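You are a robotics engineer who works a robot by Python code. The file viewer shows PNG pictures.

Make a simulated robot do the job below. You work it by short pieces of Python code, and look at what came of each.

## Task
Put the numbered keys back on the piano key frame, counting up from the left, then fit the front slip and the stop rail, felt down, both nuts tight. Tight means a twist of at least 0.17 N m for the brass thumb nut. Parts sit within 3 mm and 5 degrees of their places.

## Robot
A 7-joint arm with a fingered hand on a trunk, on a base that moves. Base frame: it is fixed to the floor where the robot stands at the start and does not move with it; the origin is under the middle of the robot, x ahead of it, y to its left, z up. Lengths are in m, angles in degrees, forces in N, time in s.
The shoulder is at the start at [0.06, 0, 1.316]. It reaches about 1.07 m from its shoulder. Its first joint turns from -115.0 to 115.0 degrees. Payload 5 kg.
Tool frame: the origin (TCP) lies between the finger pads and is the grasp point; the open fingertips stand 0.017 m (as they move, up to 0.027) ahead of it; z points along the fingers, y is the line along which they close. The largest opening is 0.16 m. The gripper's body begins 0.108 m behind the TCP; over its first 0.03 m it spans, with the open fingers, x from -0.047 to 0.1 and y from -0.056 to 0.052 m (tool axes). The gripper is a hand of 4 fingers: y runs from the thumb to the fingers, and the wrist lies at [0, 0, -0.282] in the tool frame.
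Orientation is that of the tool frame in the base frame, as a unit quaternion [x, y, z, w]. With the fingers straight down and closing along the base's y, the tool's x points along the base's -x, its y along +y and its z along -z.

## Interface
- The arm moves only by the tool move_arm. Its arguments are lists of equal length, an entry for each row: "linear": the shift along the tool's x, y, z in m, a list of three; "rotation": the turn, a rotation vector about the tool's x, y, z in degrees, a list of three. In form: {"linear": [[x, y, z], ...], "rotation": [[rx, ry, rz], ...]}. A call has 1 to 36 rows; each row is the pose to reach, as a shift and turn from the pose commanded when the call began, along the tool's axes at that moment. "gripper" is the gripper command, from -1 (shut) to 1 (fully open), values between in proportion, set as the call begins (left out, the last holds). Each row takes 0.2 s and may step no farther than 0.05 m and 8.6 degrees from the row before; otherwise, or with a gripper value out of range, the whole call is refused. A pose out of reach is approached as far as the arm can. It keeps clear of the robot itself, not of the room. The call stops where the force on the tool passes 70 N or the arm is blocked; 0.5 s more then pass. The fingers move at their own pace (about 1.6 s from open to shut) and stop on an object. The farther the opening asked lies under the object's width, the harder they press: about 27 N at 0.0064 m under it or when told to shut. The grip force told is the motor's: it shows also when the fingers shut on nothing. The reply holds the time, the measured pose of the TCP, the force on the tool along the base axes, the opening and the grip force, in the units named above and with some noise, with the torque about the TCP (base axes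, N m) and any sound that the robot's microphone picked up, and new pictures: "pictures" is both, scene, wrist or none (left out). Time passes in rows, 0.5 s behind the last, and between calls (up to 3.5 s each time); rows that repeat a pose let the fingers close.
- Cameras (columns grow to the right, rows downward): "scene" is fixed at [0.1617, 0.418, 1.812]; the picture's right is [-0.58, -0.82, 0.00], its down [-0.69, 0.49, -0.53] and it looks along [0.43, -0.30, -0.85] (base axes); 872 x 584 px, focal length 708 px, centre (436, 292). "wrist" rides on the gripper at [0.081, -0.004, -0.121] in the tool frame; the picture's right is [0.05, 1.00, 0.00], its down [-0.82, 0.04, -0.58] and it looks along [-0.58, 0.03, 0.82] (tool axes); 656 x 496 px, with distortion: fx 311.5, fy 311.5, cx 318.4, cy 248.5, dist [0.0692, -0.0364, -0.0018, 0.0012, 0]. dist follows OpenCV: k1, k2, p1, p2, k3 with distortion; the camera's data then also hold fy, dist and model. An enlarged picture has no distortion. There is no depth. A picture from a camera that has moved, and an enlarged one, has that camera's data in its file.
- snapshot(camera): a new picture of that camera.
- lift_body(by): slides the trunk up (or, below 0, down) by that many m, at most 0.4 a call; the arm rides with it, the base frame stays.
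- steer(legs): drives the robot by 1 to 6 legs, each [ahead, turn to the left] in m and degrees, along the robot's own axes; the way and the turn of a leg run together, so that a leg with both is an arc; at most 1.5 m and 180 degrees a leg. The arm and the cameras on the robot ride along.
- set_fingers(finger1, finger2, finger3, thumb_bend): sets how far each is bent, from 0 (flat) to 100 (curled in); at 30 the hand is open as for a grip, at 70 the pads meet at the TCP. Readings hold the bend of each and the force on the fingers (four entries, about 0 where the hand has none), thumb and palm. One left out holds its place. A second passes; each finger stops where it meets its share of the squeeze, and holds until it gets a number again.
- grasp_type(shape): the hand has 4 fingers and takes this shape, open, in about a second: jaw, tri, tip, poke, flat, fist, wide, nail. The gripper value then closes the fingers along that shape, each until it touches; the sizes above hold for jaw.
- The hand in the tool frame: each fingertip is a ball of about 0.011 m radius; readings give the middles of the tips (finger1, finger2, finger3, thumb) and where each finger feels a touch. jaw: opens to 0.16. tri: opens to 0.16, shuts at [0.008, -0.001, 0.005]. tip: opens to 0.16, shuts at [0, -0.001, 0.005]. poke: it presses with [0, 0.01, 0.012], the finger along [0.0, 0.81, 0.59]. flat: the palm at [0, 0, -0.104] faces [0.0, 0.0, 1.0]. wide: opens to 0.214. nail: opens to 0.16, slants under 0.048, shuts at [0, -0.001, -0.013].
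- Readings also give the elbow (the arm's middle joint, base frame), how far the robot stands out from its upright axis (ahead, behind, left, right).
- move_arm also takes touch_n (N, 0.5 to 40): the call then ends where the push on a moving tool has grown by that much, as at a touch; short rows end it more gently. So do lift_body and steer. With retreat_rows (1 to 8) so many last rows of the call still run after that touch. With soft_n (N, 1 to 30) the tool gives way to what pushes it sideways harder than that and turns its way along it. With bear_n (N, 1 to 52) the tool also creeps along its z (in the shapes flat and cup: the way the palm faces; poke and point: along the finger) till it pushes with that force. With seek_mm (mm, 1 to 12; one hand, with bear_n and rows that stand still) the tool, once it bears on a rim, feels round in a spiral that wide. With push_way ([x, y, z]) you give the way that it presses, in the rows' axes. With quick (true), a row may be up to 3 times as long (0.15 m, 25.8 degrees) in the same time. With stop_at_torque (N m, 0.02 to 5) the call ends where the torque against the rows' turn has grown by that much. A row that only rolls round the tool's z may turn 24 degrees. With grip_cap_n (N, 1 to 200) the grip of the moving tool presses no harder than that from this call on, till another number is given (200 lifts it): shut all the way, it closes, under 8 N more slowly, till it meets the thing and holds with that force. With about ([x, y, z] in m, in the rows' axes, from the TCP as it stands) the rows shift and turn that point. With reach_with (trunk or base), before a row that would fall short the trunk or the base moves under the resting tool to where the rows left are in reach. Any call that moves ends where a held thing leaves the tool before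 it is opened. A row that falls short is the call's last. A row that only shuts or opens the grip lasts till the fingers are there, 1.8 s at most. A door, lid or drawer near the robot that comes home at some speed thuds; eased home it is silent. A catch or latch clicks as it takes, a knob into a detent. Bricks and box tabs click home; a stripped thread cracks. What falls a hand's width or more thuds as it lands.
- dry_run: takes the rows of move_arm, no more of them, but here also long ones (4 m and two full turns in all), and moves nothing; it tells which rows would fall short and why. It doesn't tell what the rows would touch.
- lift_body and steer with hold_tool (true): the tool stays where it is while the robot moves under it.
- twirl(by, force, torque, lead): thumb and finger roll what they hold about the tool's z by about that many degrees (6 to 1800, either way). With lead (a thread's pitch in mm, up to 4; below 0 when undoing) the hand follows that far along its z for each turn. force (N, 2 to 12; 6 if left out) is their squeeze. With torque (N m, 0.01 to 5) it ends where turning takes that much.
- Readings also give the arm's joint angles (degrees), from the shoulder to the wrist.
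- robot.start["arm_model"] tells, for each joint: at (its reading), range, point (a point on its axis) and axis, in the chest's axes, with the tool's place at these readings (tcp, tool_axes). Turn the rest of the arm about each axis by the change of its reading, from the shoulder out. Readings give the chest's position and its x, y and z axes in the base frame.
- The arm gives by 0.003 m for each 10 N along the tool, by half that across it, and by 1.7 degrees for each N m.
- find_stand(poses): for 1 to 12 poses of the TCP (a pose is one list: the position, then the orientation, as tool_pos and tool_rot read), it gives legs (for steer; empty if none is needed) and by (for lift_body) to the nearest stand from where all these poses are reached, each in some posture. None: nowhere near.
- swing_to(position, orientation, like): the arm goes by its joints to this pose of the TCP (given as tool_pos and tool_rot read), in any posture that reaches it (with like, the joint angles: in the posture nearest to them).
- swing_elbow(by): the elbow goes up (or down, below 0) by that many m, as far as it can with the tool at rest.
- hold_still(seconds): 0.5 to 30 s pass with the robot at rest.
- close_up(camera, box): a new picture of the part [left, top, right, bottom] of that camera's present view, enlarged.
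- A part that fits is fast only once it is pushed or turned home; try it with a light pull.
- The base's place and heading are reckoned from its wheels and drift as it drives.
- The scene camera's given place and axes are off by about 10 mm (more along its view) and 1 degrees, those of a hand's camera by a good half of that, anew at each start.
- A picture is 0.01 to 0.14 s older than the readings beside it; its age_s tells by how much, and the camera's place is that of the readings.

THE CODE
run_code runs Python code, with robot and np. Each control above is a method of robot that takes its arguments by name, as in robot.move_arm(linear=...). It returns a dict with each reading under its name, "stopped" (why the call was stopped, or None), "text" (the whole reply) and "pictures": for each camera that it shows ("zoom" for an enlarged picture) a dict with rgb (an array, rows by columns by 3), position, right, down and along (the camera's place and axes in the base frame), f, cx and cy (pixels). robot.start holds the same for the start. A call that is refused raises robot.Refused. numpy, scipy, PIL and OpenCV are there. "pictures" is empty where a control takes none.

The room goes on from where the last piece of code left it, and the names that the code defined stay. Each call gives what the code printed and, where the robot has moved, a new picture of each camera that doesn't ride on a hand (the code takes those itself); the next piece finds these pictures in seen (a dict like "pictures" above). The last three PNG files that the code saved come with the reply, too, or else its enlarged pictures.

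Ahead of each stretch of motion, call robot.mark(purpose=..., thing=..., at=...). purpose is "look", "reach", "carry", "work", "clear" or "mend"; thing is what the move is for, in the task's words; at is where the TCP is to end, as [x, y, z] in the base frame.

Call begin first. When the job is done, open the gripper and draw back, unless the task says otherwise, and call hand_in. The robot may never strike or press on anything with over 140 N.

Request:
begin()

```text
The code runs in /workdir/runs/start0.
time_s: 0.0
tool_pos: [0.4491, -0.4667, 1.1067]
tool_rot: [0.0, 1.0, 0.0, 0.0]
contact_force: [0.4, -0.7, 0.4]
wrist_torque: [-0.02, -0.04, 0.0]
grip_width: 0.16
gripper_force: 0.0
shape: jaw
bend: [30.0, 30.0, 30.0, 30.0]
finger forces: [0.0, 0.1, 0.1, 0.0, 0.0, 0.0]
fingertips: [[0.0293, 0.0903, 0.0071], [0.0005, 0.0894, 0.007], [-0.0296, 0.0895, 0.0069], [-0.0002, -0.0915, 0.004]]
joint angles: [81.2, 47.6, 46.3, 88.9, -57.5, 70.8, -134.3]
elbow: [0.1386, -0.2933, 1.5573]
trunk travel left (down, up): [-0.925, 0.065]
robot x, y, heading: [-0.0004, 0.0023, -0.0]
stands out: [0.516, 0.302, 0.345, 0.575]
chest position: [-0.0009, -0.0011, 1.3157]
chest axes: [[1.0, 0.0, 0.0], [0.0, 1.0, 0.0001], [0.0, -0.0001, 1.0]]
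at 0 s; pictures: scene
```

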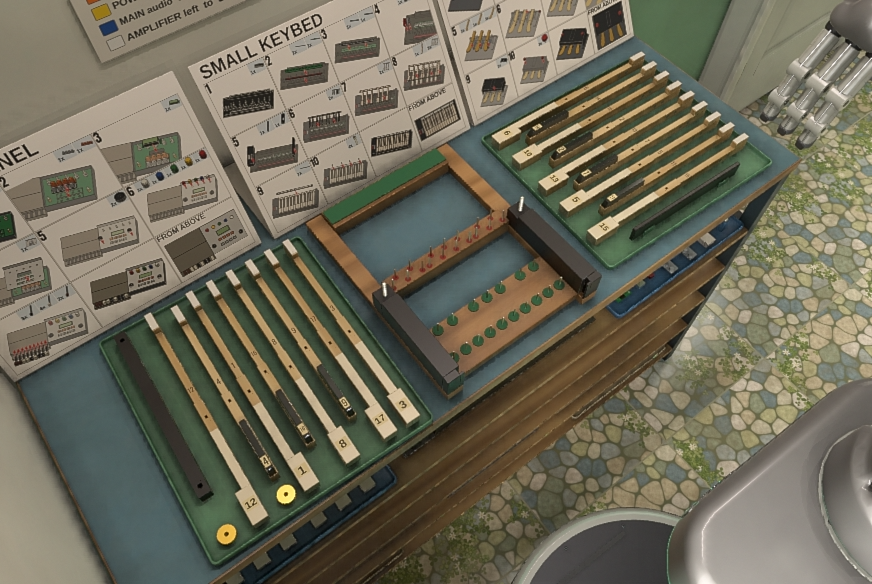

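```python
from PIL import Image
import json
print({k:(v if k!='pictures' else None) for k,v in robot.start.items()})
sc=robot.start['pictures']['scene']
print({k:v for k,v in sc.items() if k!='rgb'})
def zoom(cam,box,name):
    r=robot.close_up(camera=cam,box=box)
    p=r['pictures']['zoom']
    Image.fromarray(p['rgb']).save(name)
    return p
z1=zoom('scene',[185,0,475,240],'a.png')
z2=zoom('scene',[295,130,615,410],'b.png')
z3=zoom('scene',[470,35,790,280],'c.png')
print(z1['rgb'].shape,{k:v for k,v in z1.items() if k!='rgb'})
```

```text
{'stopped': None, 'text': 'time_s: 0.0\ntool_pos: [0.4491, -0.4667, 1.1067]\ntool_rot: [0.0, 1.0, 0.0, 0.0]\ncontact_force: [0.4, -0.7, 0.4]\nwrist_torque: [-0.02, -0.04, 0.0]\ngrip_width: 0.16\ngripper_force: 0.0\nshape: jaw\nbend: [30.0, 30.0, 30.0, 30.0]\nfinger forces: [0.0, 0.1, 0.1, 0.0, 0.0, 0.0]\nfingertips: [[0.0293, 0.0903, 0.0071], [0.0005, 0.0894, 0.007], [-0.0296, 0.0895, 0.0069], [-0.0002, -0.0915, 0.004]]\njoint angles: [81.2, 47.6, 46.3, 88.9, -57.5, 70.8, -134.3]\nelbow: [0.1386, -0.2933, 1.5573]\ntrunk travel left (down, up): [-0.925, 0.065]\nrobot x, y, heading: [-0.0004, 0.0023, -0.0]\nstands out: [0.516, 0.302, 0.345, 0.575]\nchest position: [-0.0009, -0.0011, 1.3157]\nchest axes: [[1.0, 0.0, 0.0], [0.0, 1.0, 0.0001], [0.0, -0.0001, 1.0]]', 'time_s': 0.0, 'tool_pos': [0.4491, -0.4667, 1.1067], 'tool_rot': [0.0, 1.0, 0.0, 0.0], 'contact_force': [0.4, -0.7, 0.4], 'wrist_torque': [-0.02, -0.04, 0.0], 'grip_width': 0.16, 'gripper_force': 0.0, 'shape': 'jaw', 'bend': [30.0, 30.0, 30.0, 30.0], 'finger forces': [0.0, 0.1, 0.1, 0.0, 0.0, 0.0], 'fingertips': [[0.0293, 0.0903, 0.0071], [0.0005, 0.0894, 0.007], [-0.0296, 0.0895, 0.0069], [-0.0002, -0.0915, 0.004]], 'joint angles': [81.2, 47.6, 46.3, 88.9, -57.5, 70.8, -134.3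], 'elbow': [0.1386, -0.2933, 1.5573], 'trunk travel left (down, up)': [-0.925, 0.065], 'robot x, y, heading': [-0.0004, 0.0023, -0.0], 'stands out': [0.516, 0.302, 0.345, 0.575], 'chest position': [-0.0009, -0.0011, 1.3157], 'chest axes': [[1.0, 0.0, 0.0], [0.0, 1.0, 0.0001], [0.0, -0.0001, 1.0]], 'pictures': None, 'arm_model': {'at': [81.16, 47.58, 46.35, 88.93, -57.55, 70.79, -134.27], 'range': [[-112.0, 112.0], [-18.0, 155.0], [-147.0, 147.0], [2.0, 147.0], [-164.0, 164.0], [-164.0, 164.0], [-172.0, 172.0]], 'point': [[0.06, 0.0002, -0.0999], [0.06, 0.0002, 0.0001], [0.0731, -0.0845, 0.0784], [0.1349, -0.2958, 0.241], [0.238, -0.37, 0.2055], [0.4488, -0.4669, 0.0727], [0.4488, -0.4669, 0.0027]], 'axis': [[0.0, -0.0001, -1.0], [0.9881, 0.1536, 0.0], [0.1134, -0.7293, 0.6747], [0.6071, 0.5884, 0.5341], [0.7885, -0.3626, -0.4968], [0.6044, 0.6201, -0.5002], [0.0001, -0.0001, -1.0]], 'slides': [False, False, False, False, False, False, False], 'tcp': [0.4488, -0.4669, -0.209], 'tool_axes': [[-1.0, -0.0001, -0.0001], [-0.0001, 1.0, -0.0001], [0.0001, -0.0001, -1.0]]}}
{'position': array([0.1617, 0.418 , 1.812 ]), 'right': array([-0.5779, -0.8161,  0.    ]), 'down': array([-0.6944,  0.4917, -0.5253]), 'along': array([ 0.4287, -0.3036, -0.8509]), 'f': 708.4, 'cx': 436.0, 'cy': 292.0, 'age_s': 0.048}
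(584, 872, 3) {'position': array([0.1617, 0.418 , 1.812 ]), 'right': array([-0.5779, -0.8161,  0.    ]), 'down': array([-0.6944,  0.4917, -0.5253]), 'along': array([ 0.4287, -0.3036, -0.8509]), 'f': 1723.9, 'cx': 693.9, 'cy': 710.5, 'age_s': 0.048}
at 0 s; pictures: a.png, b.png, c.png
```

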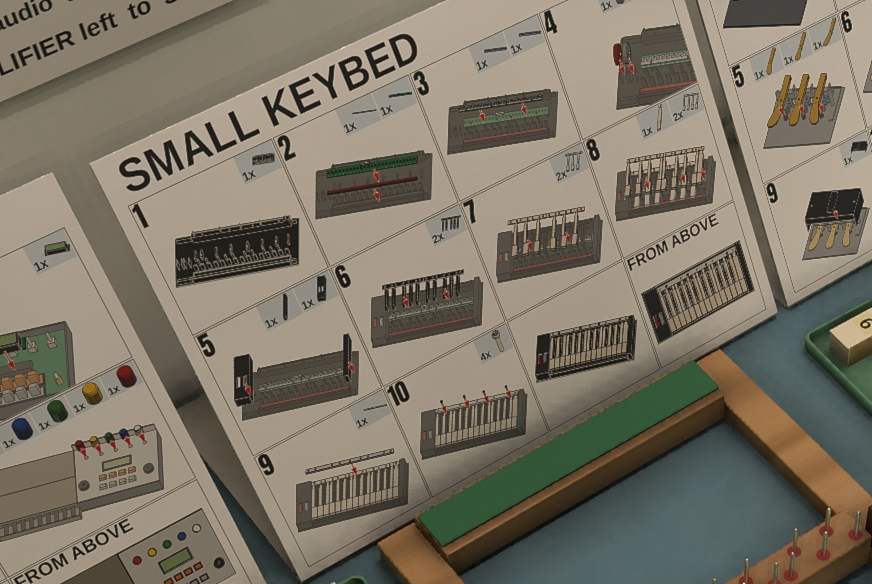

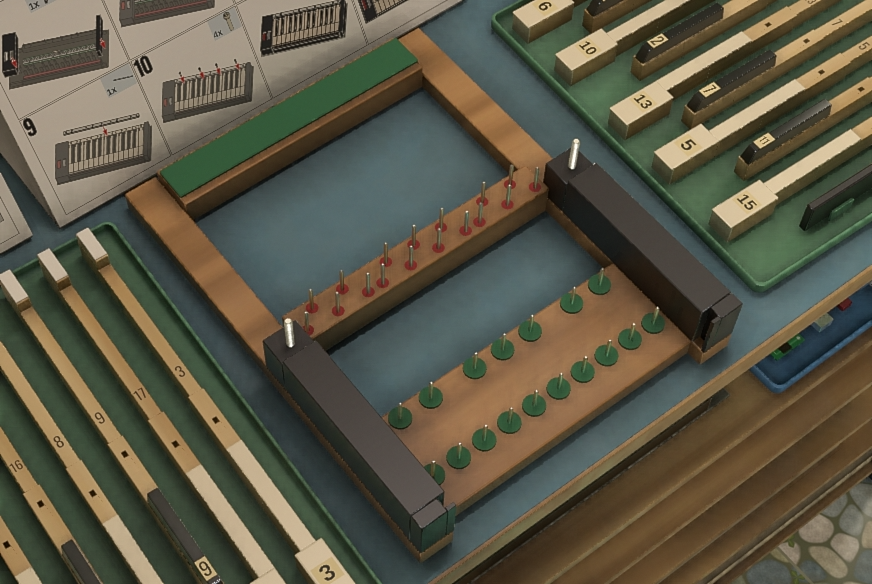

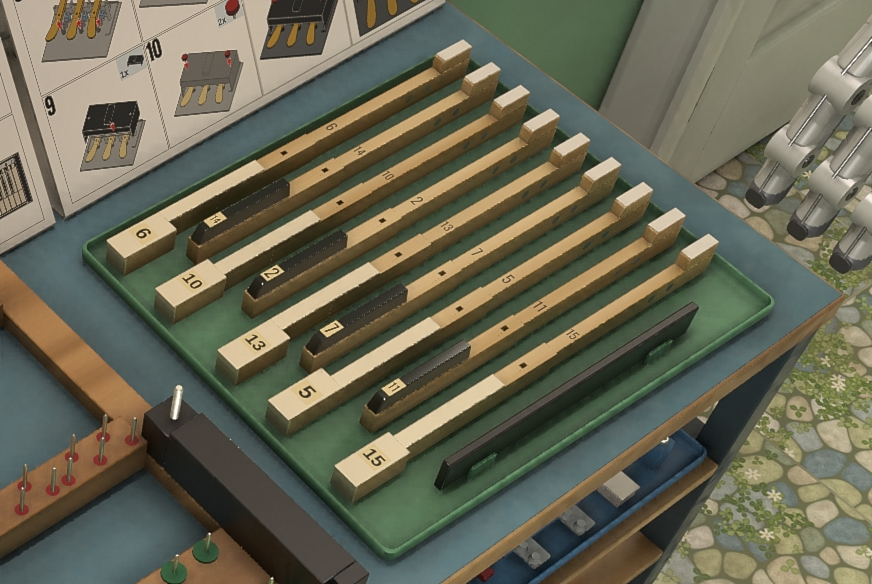

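```python
z4=zoom('scene',[90,230,450,575],'a.png')
z5=zoom('scene',[360,260,500,410],'b.png')
z6=zoom('scene',[480,180,620,320],'c.png')
```

```text
at 0 s; pictures: a.png, b.png, c.png
```

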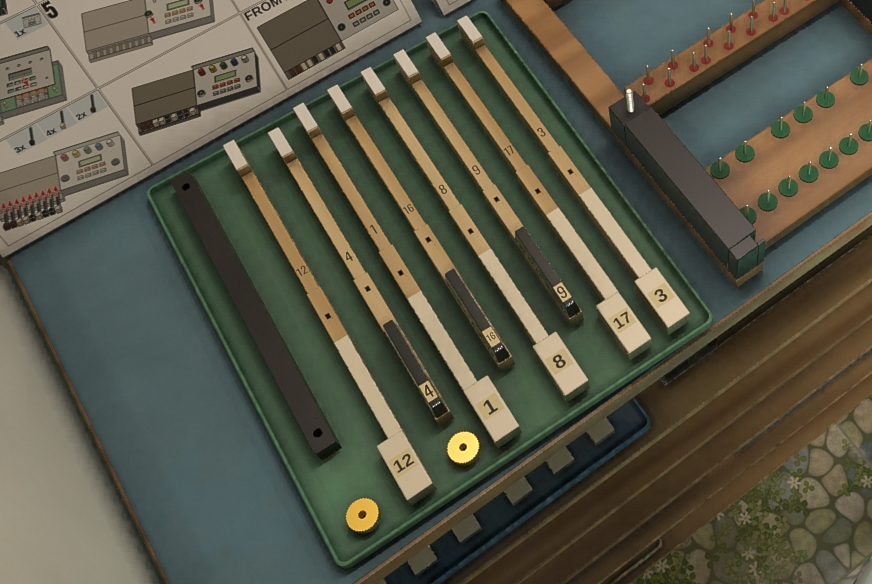

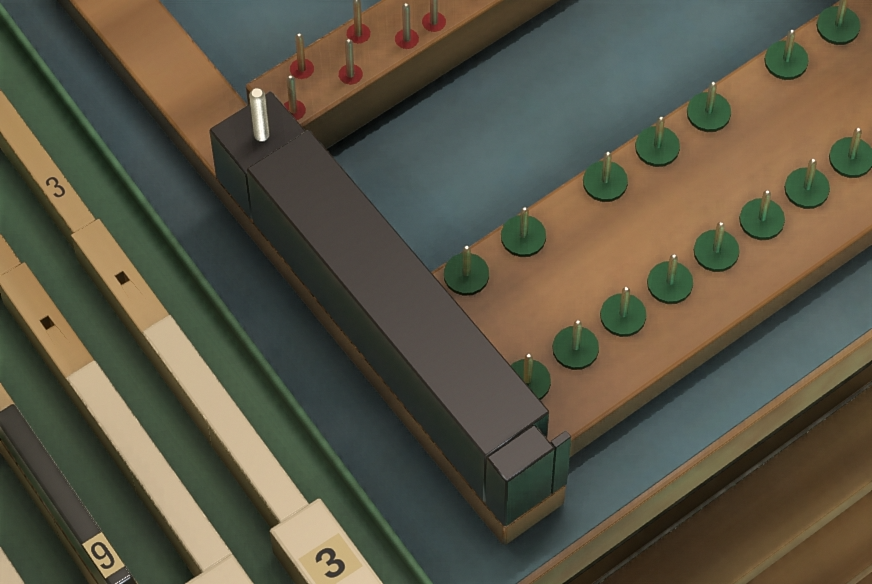

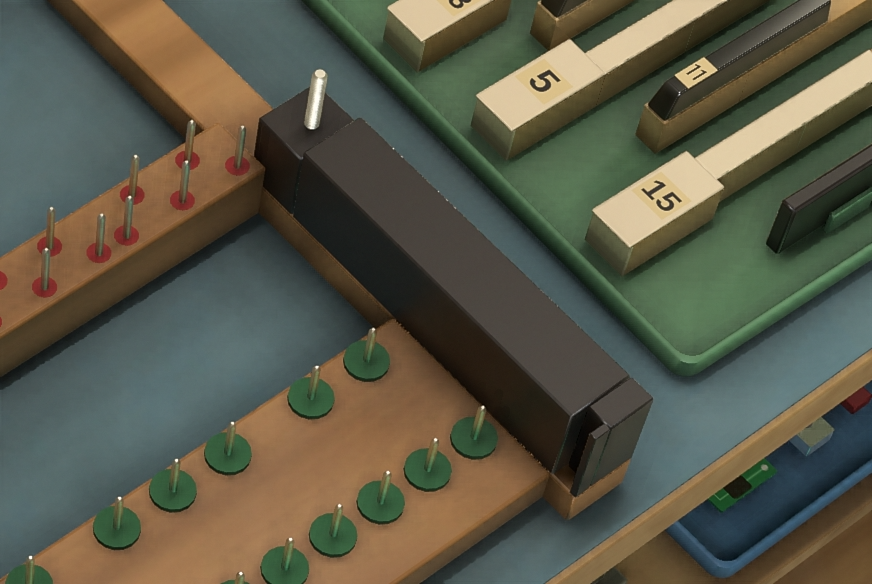

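```python
r=robot.snapshot(camera='wrist')
w0=r['pictures']['wrist']
print({k:v for k,v in w0.items() if k!='rgb'})
Image.fromarray(w0['rgb']).save('a.png')
z7=zoom('scene',[180,440,330,570],'b.png')
z8=zoom('scene',[600,130,780,270],'c.png')
print(r['text'])
```

```text
{'position': array([ 0.3676, -0.4703,  1.2278]), 'right': array([-0.0513,  0.9987,  0.    ]), 'down': array([0.816 , 0.0419, 0.5766]), 'along': array([ 0.5758,  0.0296, -0.8171]), 'f': 311.5, 'cx': 318.4, 'cy': 248.5, 'fy': 311.5, 'dist': array([ 0.0692, -0.0364, -0.0018,  0.0012,  0.    ]), 'model': 'radial', 'age_s': 0.028}
taken
at 0 s; pictures: a.png, b.png, c.png
```

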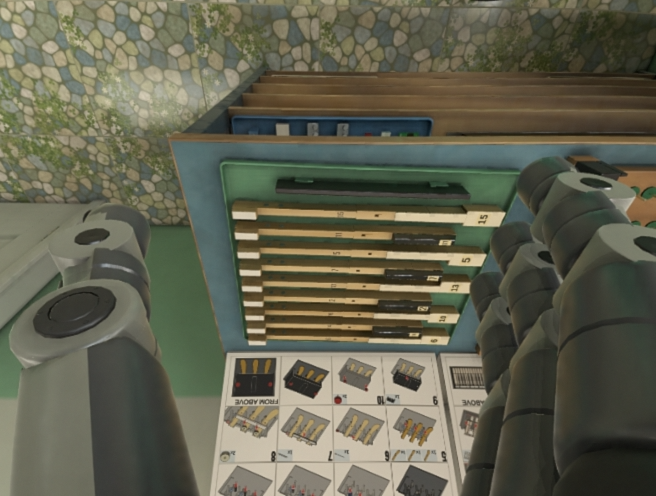

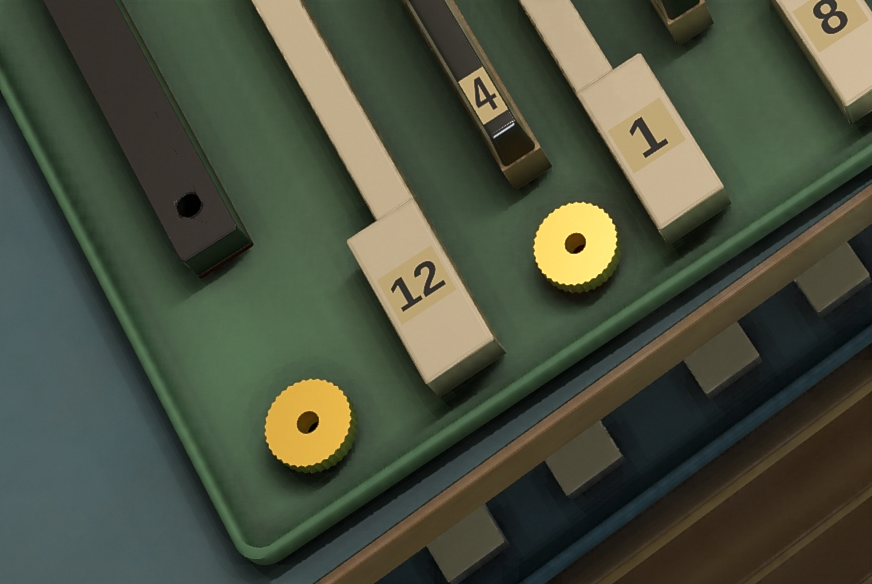

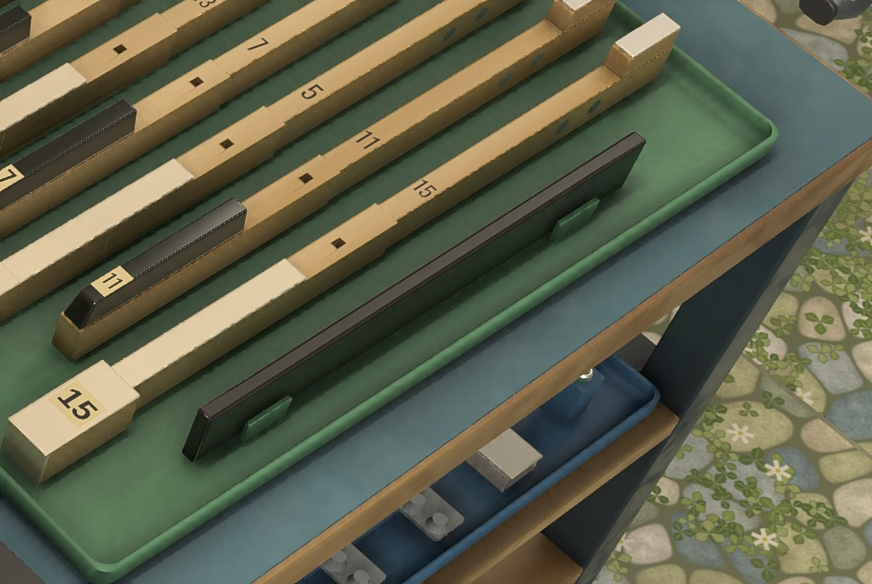

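```python
zw1=zoom('wrist',[360,150,530,350],'a.png')
zw2=zoom('wrist',[160,120,360,360],'b.png')
zw3=zoom('wrist',[540,130,656,240],'c.png')
for z in (zw1,zw2,zw3): print(z['rgb'].shape,{k:v for k,v in z.items() if k!='rgb'})
```

```text
(502, 656, 3) {'position': array([ 0.3676, -0.4703,  1.2278]), 'right': array([-0.0513,  0.9987,  0.    ]), 'down': array([0.816 , 0.0419, 0.5766]), 'along': array([ 0.5758,  0.0296, -0.8171]), 'f': 787.5, 'cx': 15.0, 'cy': 246.5, 'age_s': 0.028}
(502, 656, 3) {'position': array([ 0.3676, -0.4703,  1.2278]), 'right': array([-0.0513,  0.9987,  0.    ]), 'down': array([0.816 , 0.0419, 0.5766]), 'along': array([ 0.5758,  0.0296, -0.8171]), 'f': 658.2, 'cx': 449.1, 'cy': 267.6, 'age_s': 0.028}
(502, 656, 3) {'position': array([ 0.3676, -0.4703,  1.2278]), 'right': array([-0.0513,  0.9987,  0.    ]), 'down': array([0.816 , 0.0419, 0.5766]), 'along': array([ 0.5758,  0.0296, -0.8171]), 'f': 1461.4, 'cx': -916.1, 'cy': 537.4, 'age_s': 0.028}
at 0 s; pictures: a.png, b.png, c.png
```

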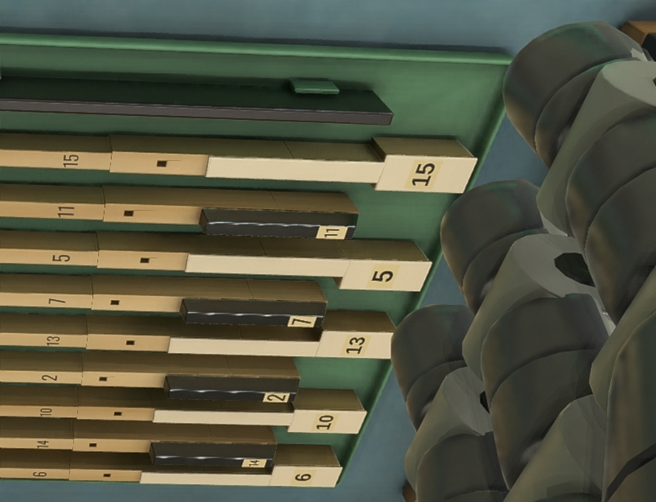

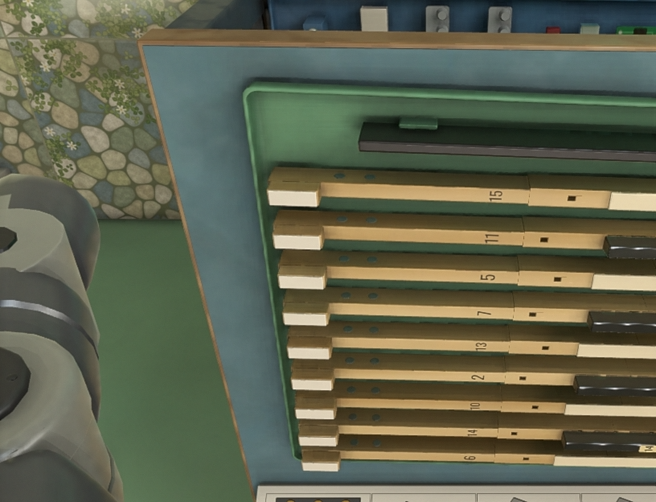

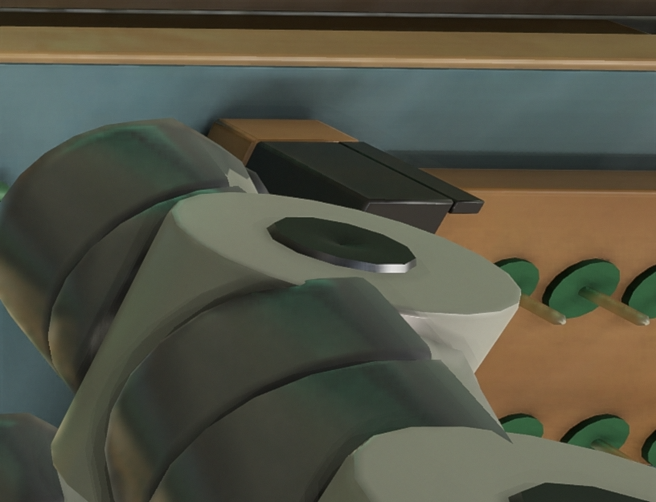

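```python
import cv2
from scipy.spatial.transform import Rotation as R
np.set_printoptions(precision=4,suppress=True,linewidth=150)
def ray(p,u,v):
    if 'dist' in p and p['dist'] is not None:
        K=np.array([[p['f'],0,p['cx']],[0,p.get('fy',p['f']),p['cy']],[0,0,1]])
        x,y=cv2.undistortPoints(np.array([[[u,v]]],float),K,np.array(p['dist']))[0,0]
    else:
        x=(u-p['cx'])/p['f'];y=(v-p['cy'])/p['f']
    d=x*np.array(p['right'])+y*np.array(p['down'])+np.array(p['along'])
    return np.array(p['position']),d/np.linalg.norm(d)
def onz(p,u,v,z):
    o,d=ray(p,u,v); return o+d*(z-o[2])/d[2]
def tri(obs):
    A=np.zeros((3,3));b=np.zeros(3);rs=[]
    for p,u,v in obs:
        o,d=ray(p,u,v);M=np.eye(3)-np.outer(d,d);A+=M;b+=M@o;rs.append((M,o))
    X=np.linalg.solve(A,b)
    return X,[round(1000*np.linalg.norm(M@(X-o)),2) for M,o in rs]
def proj(p,X):
    d=np.array(X)-p['position'];z=d@p['along'];x=d@p['right']/z;y=d@p['down']/z
    if 'dist' in p:
        k1,k2,p1,p2,k3=p['dist'];r2=x*x+y*y;s=1+k1*r2+k2*r2*r2
        x,y=x*s+2*p1*x*y+p2*(r2+2*x*x),y*s+p1*(r2+2*y*y)+2*p2*x*y
    return np.array([p['cx']+p['f']*x,p['cy']+p['f']*y])
hs={15:((523,365),(162,163)),11:((505,327),(129,213)),5:((459,308),(145,260)),7:((442,273),(115,302)),2:((382,220),(102,379)),10:((340,202),(117,413)),14:((325,170),(93,445)),6:((283,152),(107,475))}
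for k,(a,b) in hs.items():
    print(k,*tri([(z3,*a),(zw1,*b)]))
print('table corner',tri([(z3,845,294),(zw2,141,43)]))
```

```text
15 [ 0.5822 -0.3785  0.8473] [np.float64(5.95), np.float64(5.95)]
11 [ 0.6157 -0.3926  0.848 ] [np.float64(6.21), np.float64(6.21)]
5 [ 0.6498 -0.3783  0.8467] [np.float64(6.37), np.float64(6.37)]
7 [ 0.6835 -0.3925  0.8463] [np.float64(6.29), np.float64(6.29)]
2 [ 0.7519 -0.393   0.8454] [np.float64(6.37), np.float64(6.37)]
10 [ 0.7851 -0.3787  0.8454] [np.float64(6.78), np.float64(6.78)]
14 [ 0.8187 -0.3922  0.8458] [np.float64(6.55), np.float64(6.55)]
6 [ 0.8534 -0.3779  0.8452] [np.float64(7.13), np.float64(7.13)]
table corner (array([ 0.4982, -0.6477,  0.8308]), [np.float64(4.54), np.float64(4.54)])
at 0 s; pictures: none, as the robot has not moved
```

```python
zt=0.846
for k,uv in {12:(327,316),4:(367,288),1:(401,272),16:(428,239),8:(471,231),9:(497,199),17:(538,190),3:(570,171)}.items(): print('L',k,onz(z4,*uv,zt))
for k,(a,b) in hs.items(): print('R',k,onz(z3,*a,zt))
print('front pins',onz(z5,575,347,0.84),onz(z6,474,438,0.84))
print('black front',onz(z5,466,273,0.84),onz(z6,366,360,0.84))
print('bal',onz(z5,292,109,0.85),onz(z6,237,164,0.85),onz(z5,301,68,0.85))
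print('nuts',onz(z7,307,422,0.84),onz(z7,575,243,0.84))
print('rail holes',onz(z4,318,433,0.84),onz(z4,186,186,0.84))
print('key 15',[onz(z8,*p,zt) for p in [(45,457),(8,420),(101,361),(138,396),(303,278),(286,259),(338,243),(395,220),(378,203)]])
za=zoom('scene',[740,0,872,160],'a.png')
zb=zoom('scene',[375,230,470,310],'b.png')
zc=zoom('scene',[450,185,545,265],'c.png')
```

```text
L 12 [0.668  0.4675 0.846 ]
L 4 [0.6715 0.428  0.846 ]
L 1 [0.668 0.397 0.846]
L 16 [0.6825 0.3628 0.846 ]
L 8 [0.6673 0.3279 0.846 ]
L 9 [0.6818 0.2931 0.846 ]
L 17 [0.6683 0.2582 0.846 ]
L 3 [0.6682 0.2242 0.846 ]
R 15 [ 0.5892 -0.3824  0.846 ]
R 11 [ 0.6235 -0.3978  0.846 ]
R 5 [ 0.6572 -0.3828  0.846 ]
R 7 [ 0.6906 -0.3971  0.846 ]
R 2 [ 0.7587 -0.3976  0.846 ]
R 10 [ 0.7924 -0.3838  0.846 ]
R 14 [ 0.826  -0.3978  0.846 ]
R 6 [ 0.8609 -0.3837  0.846 ]
front pins [0.5409 0.0936 0.84  ] [ 0.5469 -0.0995  0.84  ]
black front [0.5928 0.1094 0.84  ] [ 0.5994 -0.0884  0.84  ]
bal [0.6923 0.1266 0.85  ] [ 0.6999 -0.1015  0.85  ] [0.7069 0.1125 0.85  ]
nuts [0.5038 0.5179 0.84  ] [0.5046 0.4273 0.84  ]
rail holes [0.583  0.5181 0.84  ] [0.861  0.5178 0.84  ]
key 15 [array([ 0.5773, -0.2061,  0.846 ]), array([ 0.5998, -0.2063,  0.846 ]), array([ 0.6004, -0.2577,  0.846 ]), array([ 0.5783, -0.2578,  0.846 ]), array([ 0.5839, -0.3567,  0.846 ]), array([ 0.5954, -0.3581,  0.846 ]), array([ 0.589 , -0.3822,  0.846 ]), array([ 0.5841, -0.411 ,  0.846 ]), array([ 0.595 , -0.4119,  0.846 ])]
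at 0 s; pictures: a.png, b.png, c.png
```

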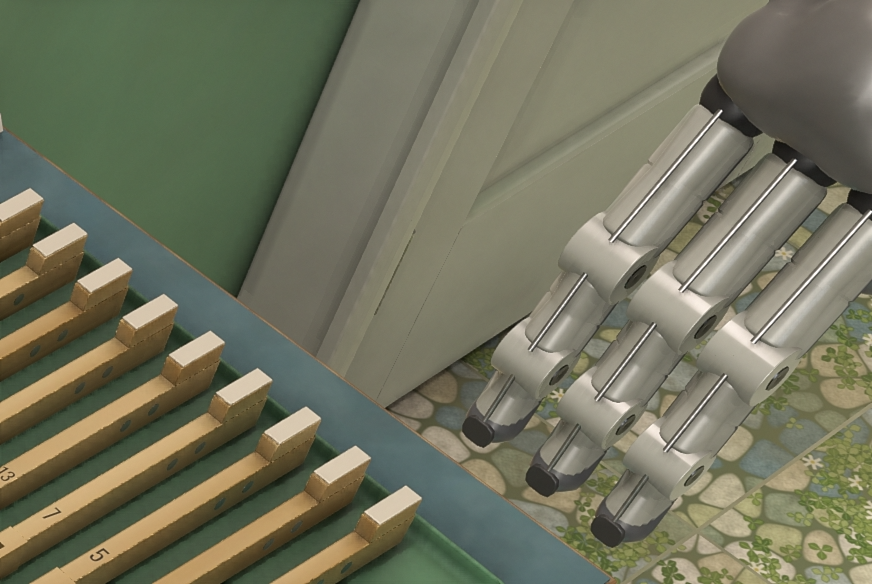

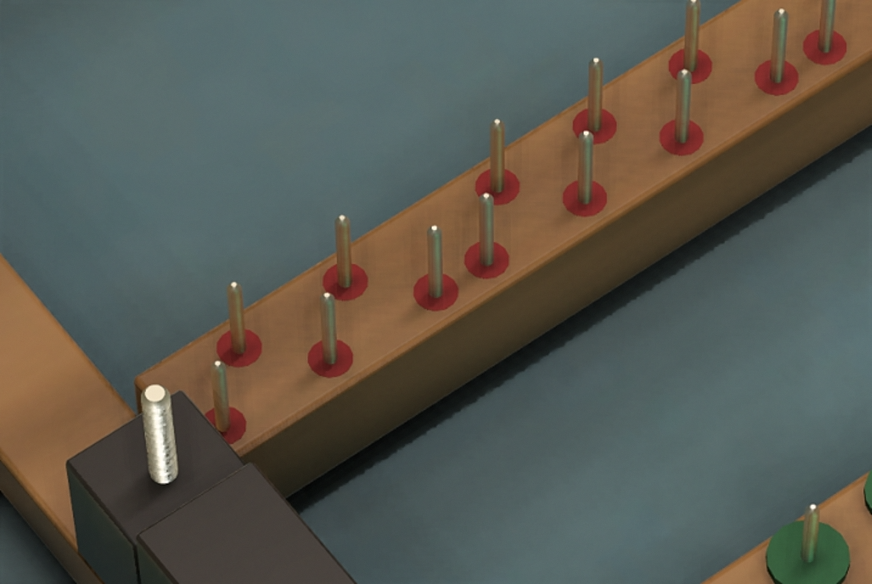

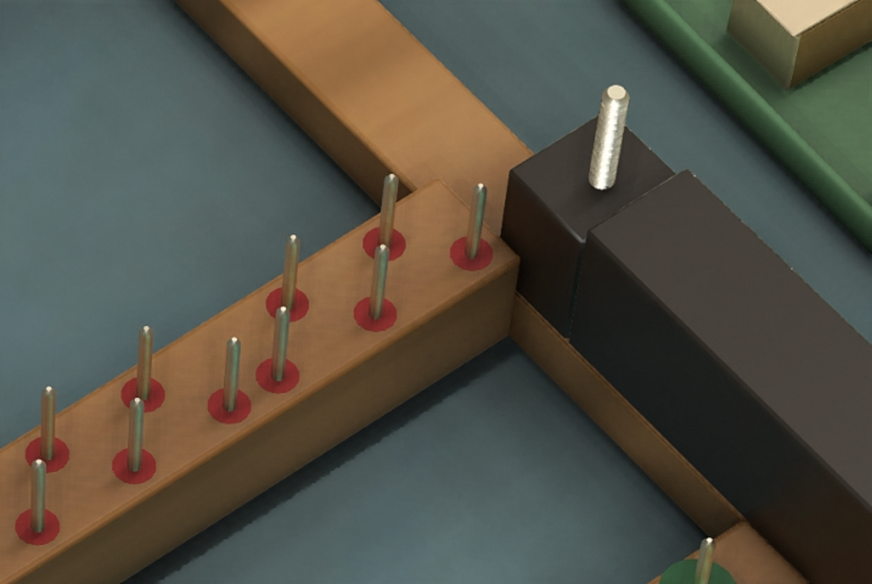

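```python
def vh(p,base,top,zb_):
    B=onz(p,*base,zb_);o,d=ray(p,*top)
    t=((B-o)[:2]@d[:2])/(d[:2]@d[:2]);return (o+t*d)[2]-zb_
print('bal pin',vh(zb,(330,358),(328,294),0.857),vh(zc,(376,314),(382,246),0.857),vh(zc,(471,253),(481,185),0.857))
print('front pin',vh(z5,(575,347),(578,321),0.845),vh(z6,(474,438),(482,407),0.845),vh(z6,(366,360),(372,330),0.845))
print('stud',vh(zb,(164,474),(155,394),0.88),vh(zc,(602,181),(617,93),0.88))
print('key h',vh(z8,(41,485),(45,457),0.828),vh(z6,(624,275),(629,243),0.828),vh(z6,(507,157),(513,129),0.828))
print('slip h',vh(z8,(193,461),(210,421),0.828))
print('cheek h',vh(z6,(552,468),(570,416),0.84), 'base',vh(z6,(570,519),(575,497),0.825))
print('balance rail h',vh(zc,(510,338),(519,260),0.825))
print('fingertips pred')
tp=np.array(robot.start['tool_pos']);Rt=R.from_quat(robot.start['tool_rot']).as_matrix()
for f in robot.start['fingertips']: 
    X=tp+Rt@np.array(f);print(X,proj(za,X),proj(w0,X))
zd=zoom('scene',[570,150,700,250],'a.png')
ze=zoom('scene',[660,95,780,185],'b.png')
zf=zoom('scene',[555,245,625,315],'c.png')
```

```text
bal pin 0.025428547523416167 0.025435352666095423 0.02531394904497719
front pin 0.022022540831796222 0.02200021620689674 0.02085287131986069
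stud 0.031575162772780274 0.03147602480312217
key h 0.018423598111577788 0.021095417920031445 0.018645334954709658
slip h 0.027577197887850957
cheek h 0.03743161636036463 base 0.015966666079798575
balance rail h 0.030117867475321303
fingertips pred
[ 0.4198 -0.3764  1.0996] [627.8867 537.828 ] [530.4119 184.5414]
[ 0.4486 -0.3773  1.0997] [568.1001 490.0457] [501.5828 240.3294]
[ 0.4787 -0.3772  1.0998] [505.3994 442.5615] [479.903  286.7247]
[ 0.4493 -0.5582  1.1027] [873.8933 289.6856] [119.1959 228.4487]
at 0 s; pictures: a.png, b.png, c.png
```

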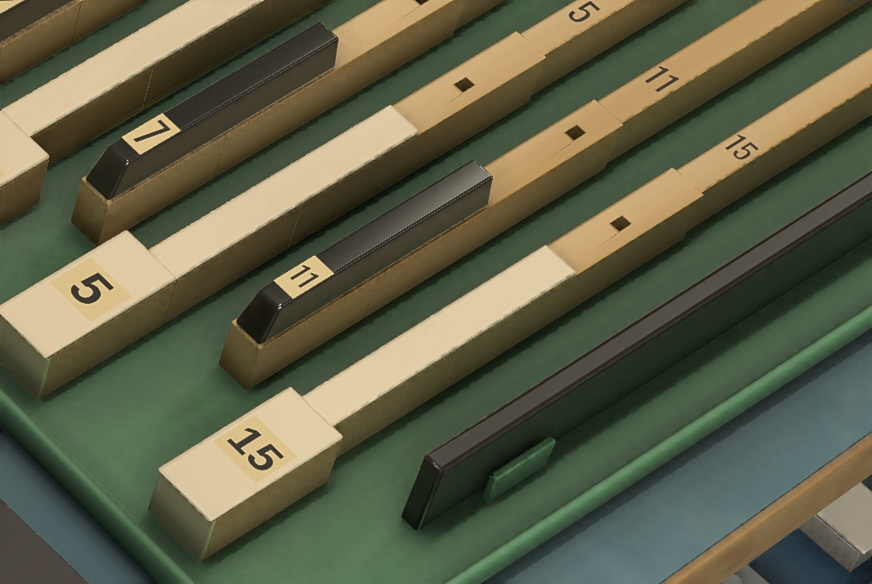

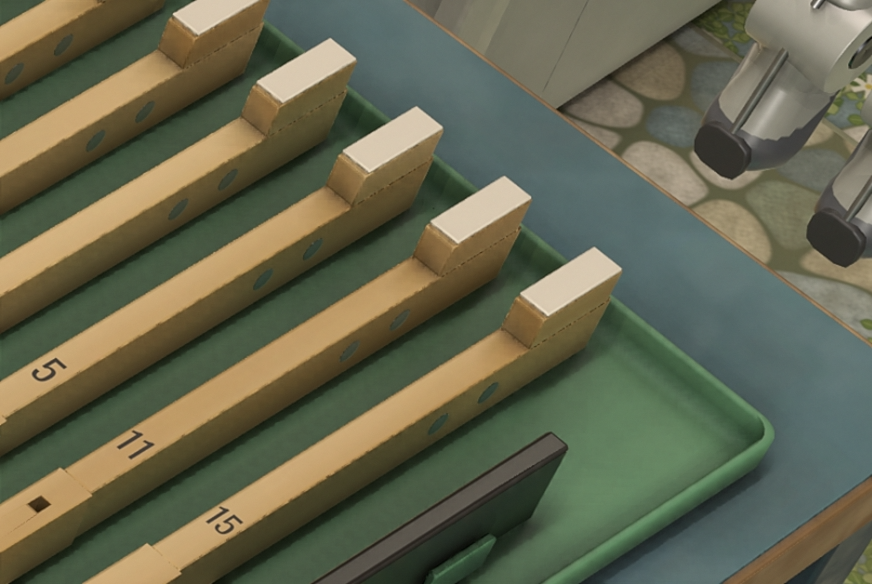

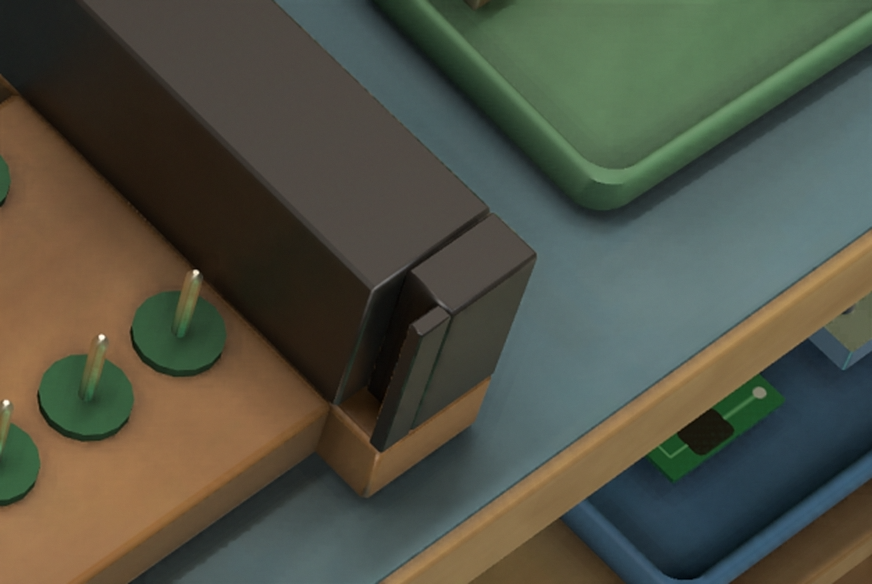

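```python
zg=zoom('scene',[440,300,872,584],'a.png')
for z in (0.2,0.25,0.3,0.35,0.4):
    P=np.array([onz(sc,u,v,z) for u,v in [(510,583),(530,552),(560,528),(600,512),(640,509),(680,515)]])
    print(z,np.hypot(P[:,0],P[:,1]),P[0],P[-1])
print('table edge',onz(sc,800,157,0.826),onz(sc,430,432,0.826),onz(sc,225,580,0.826))
print('leg foot',onz(sc,660,440,0),onz(sc,668,358,0))
for z in (1.3,1.4): print('chest',[onz(sc,u,v,z) for u,v in [(668,560),(700,500),(860,382)]])
print('boards',onz(sc,278,238,0.826),onz(sc,470,128,0.826),onz(sc,16,380,0.826),onz(sc,634,36,0.826))
qB=[1,0,0,0]
qBr=(R.from_euler('z',-90,degrees=True)*R.from_quat(qB)).as_quat()
poses=[[0.718,0.4675,0.85]+qB,[0.722,0.518,0.84]+qB,[0.75,0.115,0.88]+qB,[0.857,-0.43,0.85]+list(qBr),[0.822,-0.445,0.85]+list(qBr),[0.585,-0.43,0.85]+list(qBr),[0.504,0.518,0.84]+qB]
print(robot.find_stand(poses=[[float(x) for x in p] for p in poses]))
```

```text
0.2 [0.3177 0.3176 0.314  0.3126 0.313  0.319 ] [0.2873 0.1356 0.2   ] [ 0.1792 -0.2639  0.2   ]
0.25 [0.318  0.3153 0.3084 0.3028 0.2992 0.3015] [0.2834 0.1444 0.25  ] [ 0.1787 -0.2428  0.25  ]
0.3 [0.3187 0.3136 0.3035 0.2936 0.286  0.2844] [0.2795 0.1531 0.3   ] [ 0.1781 -0.2216  0.3   ]
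0.35 [0.3196 0.3122 0.2992 0.2852 0.2735 0.2678] [0.2756 0.1619 0.35  ] [ 0.1776 -0.2005  0.35  ]
0.4 [0.3208 0.3113 0.2955 0.2776 0.2618 0.252 ] [0.2717 0.1706 0.4   ] [ 0.1771 -0.1793  0.4   ]
table edge [ 0.5085 -0.6545  0.826 ] [0.4678 0.2119 0.826 ] [0.4567 0.5471 0.826 ]
leg foot [ 0.352  -0.4476  0.    ] [ 0.5136 -0.6393  0.    ]
chest [array([0.1504, 0.2303, 1.3   ]), array([0.1665, 0.182 , 1.3   ]), array([0.1587, 0.0109, 1.3   ])]
chest [array([0.1526, 0.2669, 1.4   ]), array([0.1656, 0.2281, 1.4   ]), array([0.1593, 0.0904, 1.4   ])]
boards [0.9041 0.2246 0.826 ] [ 0.9211 -0.1993  0.826 ] [0.899  0.6777 0.826 ] [ 0.9345 -0.6401  0.826 ]
{'stopped': None, 'text': 'legs: None\nby: None', 'legs': None, 'by': None, 'pictures': {}}
at 0 s; pictures: scene, a.png
```

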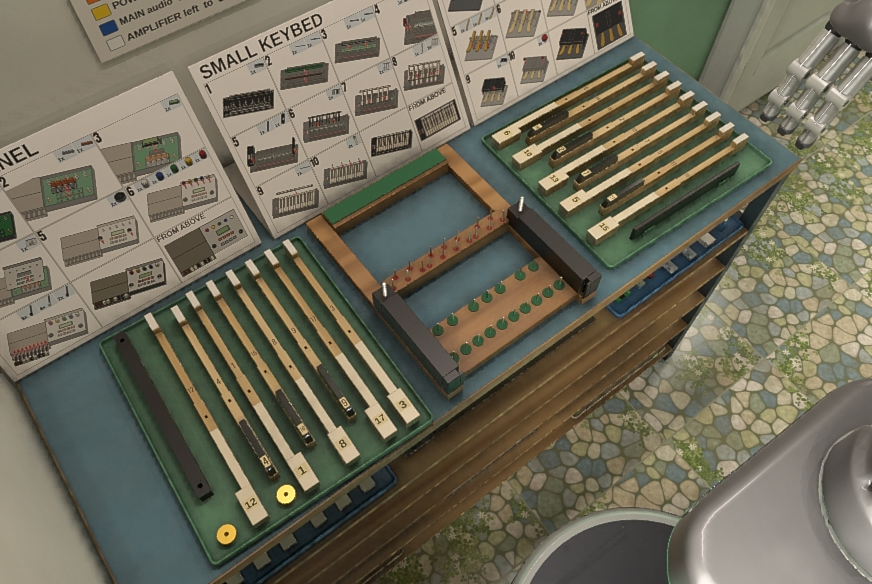

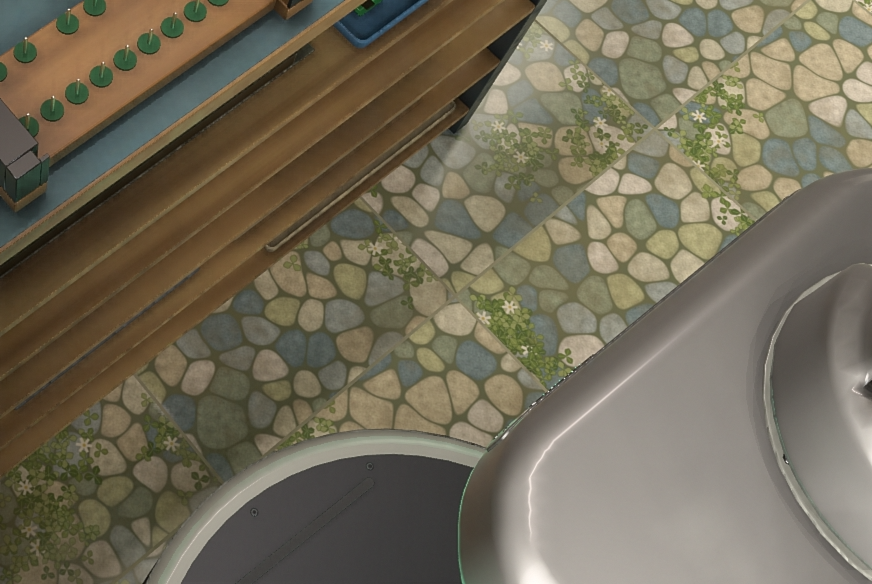

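```python
zh=zoom('scene',[560,320,700,440],'a.png')
zw4=zoom('wrist',[200,40,656,180],'b.png')
F=lambda P:[[float(x) for x in p] for p in P]
qA=[0,1,0,0]
qAr=(R.from_euler('z',-90,degrees=True)*R.from_quat(qA)).as_quat()
for nm,P in {'k6B':[poses[3]],'k6A':[poses[3][:3]+list(qAr)],'k6+frame':[poses[3],poses[2]],'k6+12':[poses[3],poses[0]],'k14+12':[poses[4],poses[0]],'rail':[poses[1]],'k12':[poses[0]],'k10+12':[[0.789,-0.43,0.85]+list(qBr),poses[0]],'k2+1':[[0.755,-0.445,0.85]+list(qBr),[0.718,0.397,0.85]+qB]}.items():
    r=robot.find_stand(poses=F(P));print(nm,r['legs'],r['by'])
am=robot.start['arm_model']
def fk(q,chest=np.array([0,0,0.])):
    T=np.eye(4);pts=[]
    for i in range(7):
        a=np.array(am['axis'][i]);a=a/np.linalg.norm(a);p=np.array(am['point'][i])
        pts.append((T@np.r_[p,1])[:3]+chest)
        Ri=R.from_rotvec(a*np.radians(q[i]-am['at'][i])).as_matrix()
        M=np.eye(4);M[:3,:3]=Ri;M[:3,3]=p-Ri@p;T=T@M
    return (T@np.r_[am['tcp'],1])[:3]+chest,T[:3,:3]@np.array(am['tool_axes']).T,np.array(pts)
for e in (2,10,20,30,45,60,89):
    q=list(am['at']);q[3]=e;p,Rm,pts=fk(q);print(e,np.linalg.norm(pts[5]-pts[1]))
```

```text
k6B [[0.0, -68.2], [0.4039, 0.0], [0.0, 68.2]] -0.1
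k6A [[0.0, -68.2], [0.4039, 0.0], [0.0, 68.2]] -0.1
k6+frame [[0.0, -56.3], [0.2704, 0.0], [0.0, 56.3]] -0.1
k6+12 [[0.0, -26.6], [0.1677, 0.0], [0.0, 26.6]] -0.2
k14+12 [[0.0, -26.6], [0.1677, 0.0], [0.0, 26.6]] -0.2
rail [[0.0, 45.0], [0.2121, 0.0], [0.0, -45.0]] -0.2
k12 [[0.0, 45.0], [0.2121, 0.0], [0.0, -45.0]] 0.0
k10+12 [[0.15, 0.0]] -0.2
k2+1 [[0.15, 0.0]] -0.2
2 0.7813279376200403
10 0.7839840987171683
20 0.78193373335844
30 0.7739327591291618
45 0.7509194130582483
60 0.7150585934463081
89 0.6117615133359294
at 0 s; pictures: scene, a.png, b.png
```

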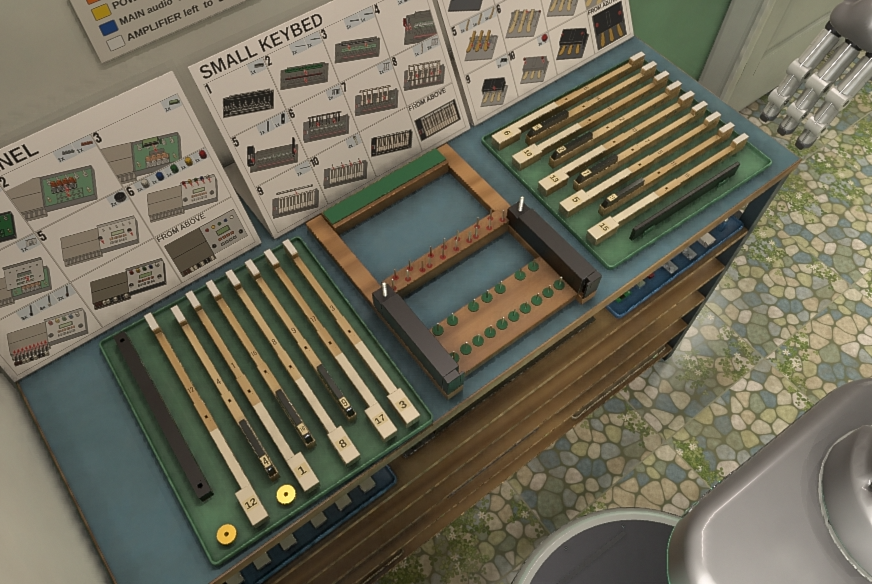

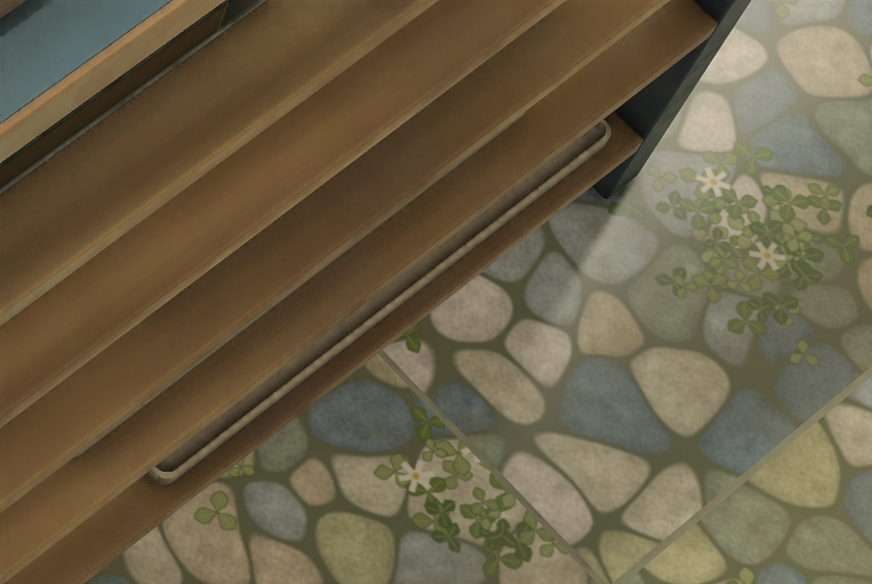

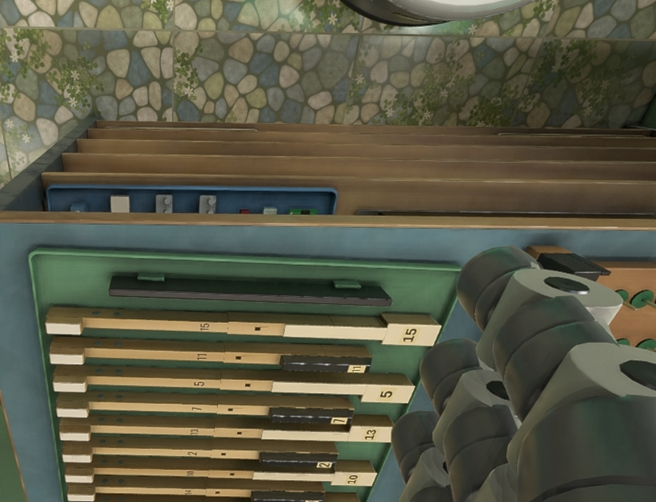

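```python
from scipy.optimize import least_squares
lo=np.array(am['range'])[:,0];hi=np.array(am['range'])[:,1]
def ik(pos,Rm,q0,base=(0,0,0),zc=1.316,j3=None):
    Rb=R.from_euler('z',base[2],degrees=True).as_matrix()
    pl=Rb.T@(np.array(pos)-np.array([base[0],base[1],zc]));Rl=Rb.T@Rm
    def f(q):
        p,Rq,_=fk(q)
        e=np.r_[(p-pl)*1000,R.from_matrix(Rq@Rl.T).as_rotvec()*300,(q-q0)*0.003]
        if j3 is not None:e=np.r_[e,(q[2]-j3)*0.1]
        return e
    s=least_squares(f,np.array(q0,float));return s.x,np.linalg.norm(s.fun[:6])
def Ryaw(a):  # tool down, tool x at azimuth a
    c,s=np.cos(np.radians(a)),np.sin(np.radians(a));return np.array([[c,s,0],[s,-c,0],[0,0,-1.]])
for j3 in (0,40):
  for nm,p,a in [('k6',[0.857,-0.43,0.85],-90),('k15',[0.585,-0.43,0.85],-90),('fr',[0.75,0,0.88],0),('k12',[0.718,0.4675,0.85],0),('nut',[0.504,0.518,0.84],0)]:
    q,e=ik(p,Ryaw(a),np.array([0,70,j3,50,-j3,70,90.]),base=(0.147,-0.026,-20),zc=1.14,j3=j3);print(j3,nm,q.round(0),round(e,1))
print('base in wrist view',[onz(zw4,u,v,z) for u,v,z in [(430,25,0.1),(430,25,0.2),(430,125,0.08)]])
print('shelf edge', onz(zh,640,147,0.08),onz(zh,100,545,0.08))
```

```text
0 k6 [ 10.  70.  -0.  41. -23.  82. 126.] 0.0
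0 k15 [ 25.  38.  -0. 104. -11.  44. 123.] 0.0
0 fr [-25.  36.   0. 103. -13.  48.  82.] 0.0
0 k12 [-65.  63.  -0.  55. -20.  73. 115.] 0.0
0 nut [-82.  50.   0.  82. -15.  56. 137.] 0.0
40 k6 [ 24.  74.  40.  41. -66.  87. 137.] 0.0
40 k15 [ 56.  46.  40. 104. -54.  53. 152.] 0.0
40 fr [  6.  43.  40. 103. -51.  56. 107.] 0.0
40 k12 [-47.  69.  40.  55. -63.  80. 130.] 0.0
40 nut [-57.  58.  40.  82. -59.  65. 160.] 0.0
base in wrist view [array([0.2963, 0.0303, 0.1   ]), array([ 0.3027, -0.0141,  0.2   ]), array([0.4672, 0.105 , 0.08  ])]
shelf edge [ 0.5088 -0.6183  0.08  ] [ 0.5056 -0.2176  0.08  ]
at 0 s; pictures: none, as the robot has not moved
```

```python
def rel(p0,R0,p,Rm):
    return [float(x) for x in R0.T@(np.array(p)-p0)],[float(x) for x in np.degrees(R.from_matrix(R0.T@Rm).as_rotvec())]
P0=np.array(robot.start['tool_pos']);R0=R.from_quat(robot.start['tool_rot']).as_matrix()
L=[];Q=[]
for rad in (0.7,0.74,0.75,0.76,0.765,0.77,0.775,0.78,0.79):
    a=np.radians(-35);l,q=rel(P0,R0,[0.06+rad*np.cos(a),rad*np.sin(a),1.0],R0);L.append(l);Q.append(q)
print(robot.dry_run(linear=L,rotation=Q)['text'])
```

```text
would fall short: row 9 (row 9: the arm is stretched; short by 0.007 m and 0.0 degrees; no clear posture reaches the last pose from here; it does with the base 0.1 m ahead and 0.0 to the left; it does with the tool turned by [-11.0, -11.0, 0.0] degrees about the base axes; with reach_with the robot looks for a place from which the rows are in reach)
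fingertips at the last pose, as now bent (base frame): [[0.677, -0.363, 0.993], [0.707, -0.363, 0.993], [0.737, -0.363, 0.993], [0.707, -0.545, 0.996]]
at 0 s; pictures: scene
```

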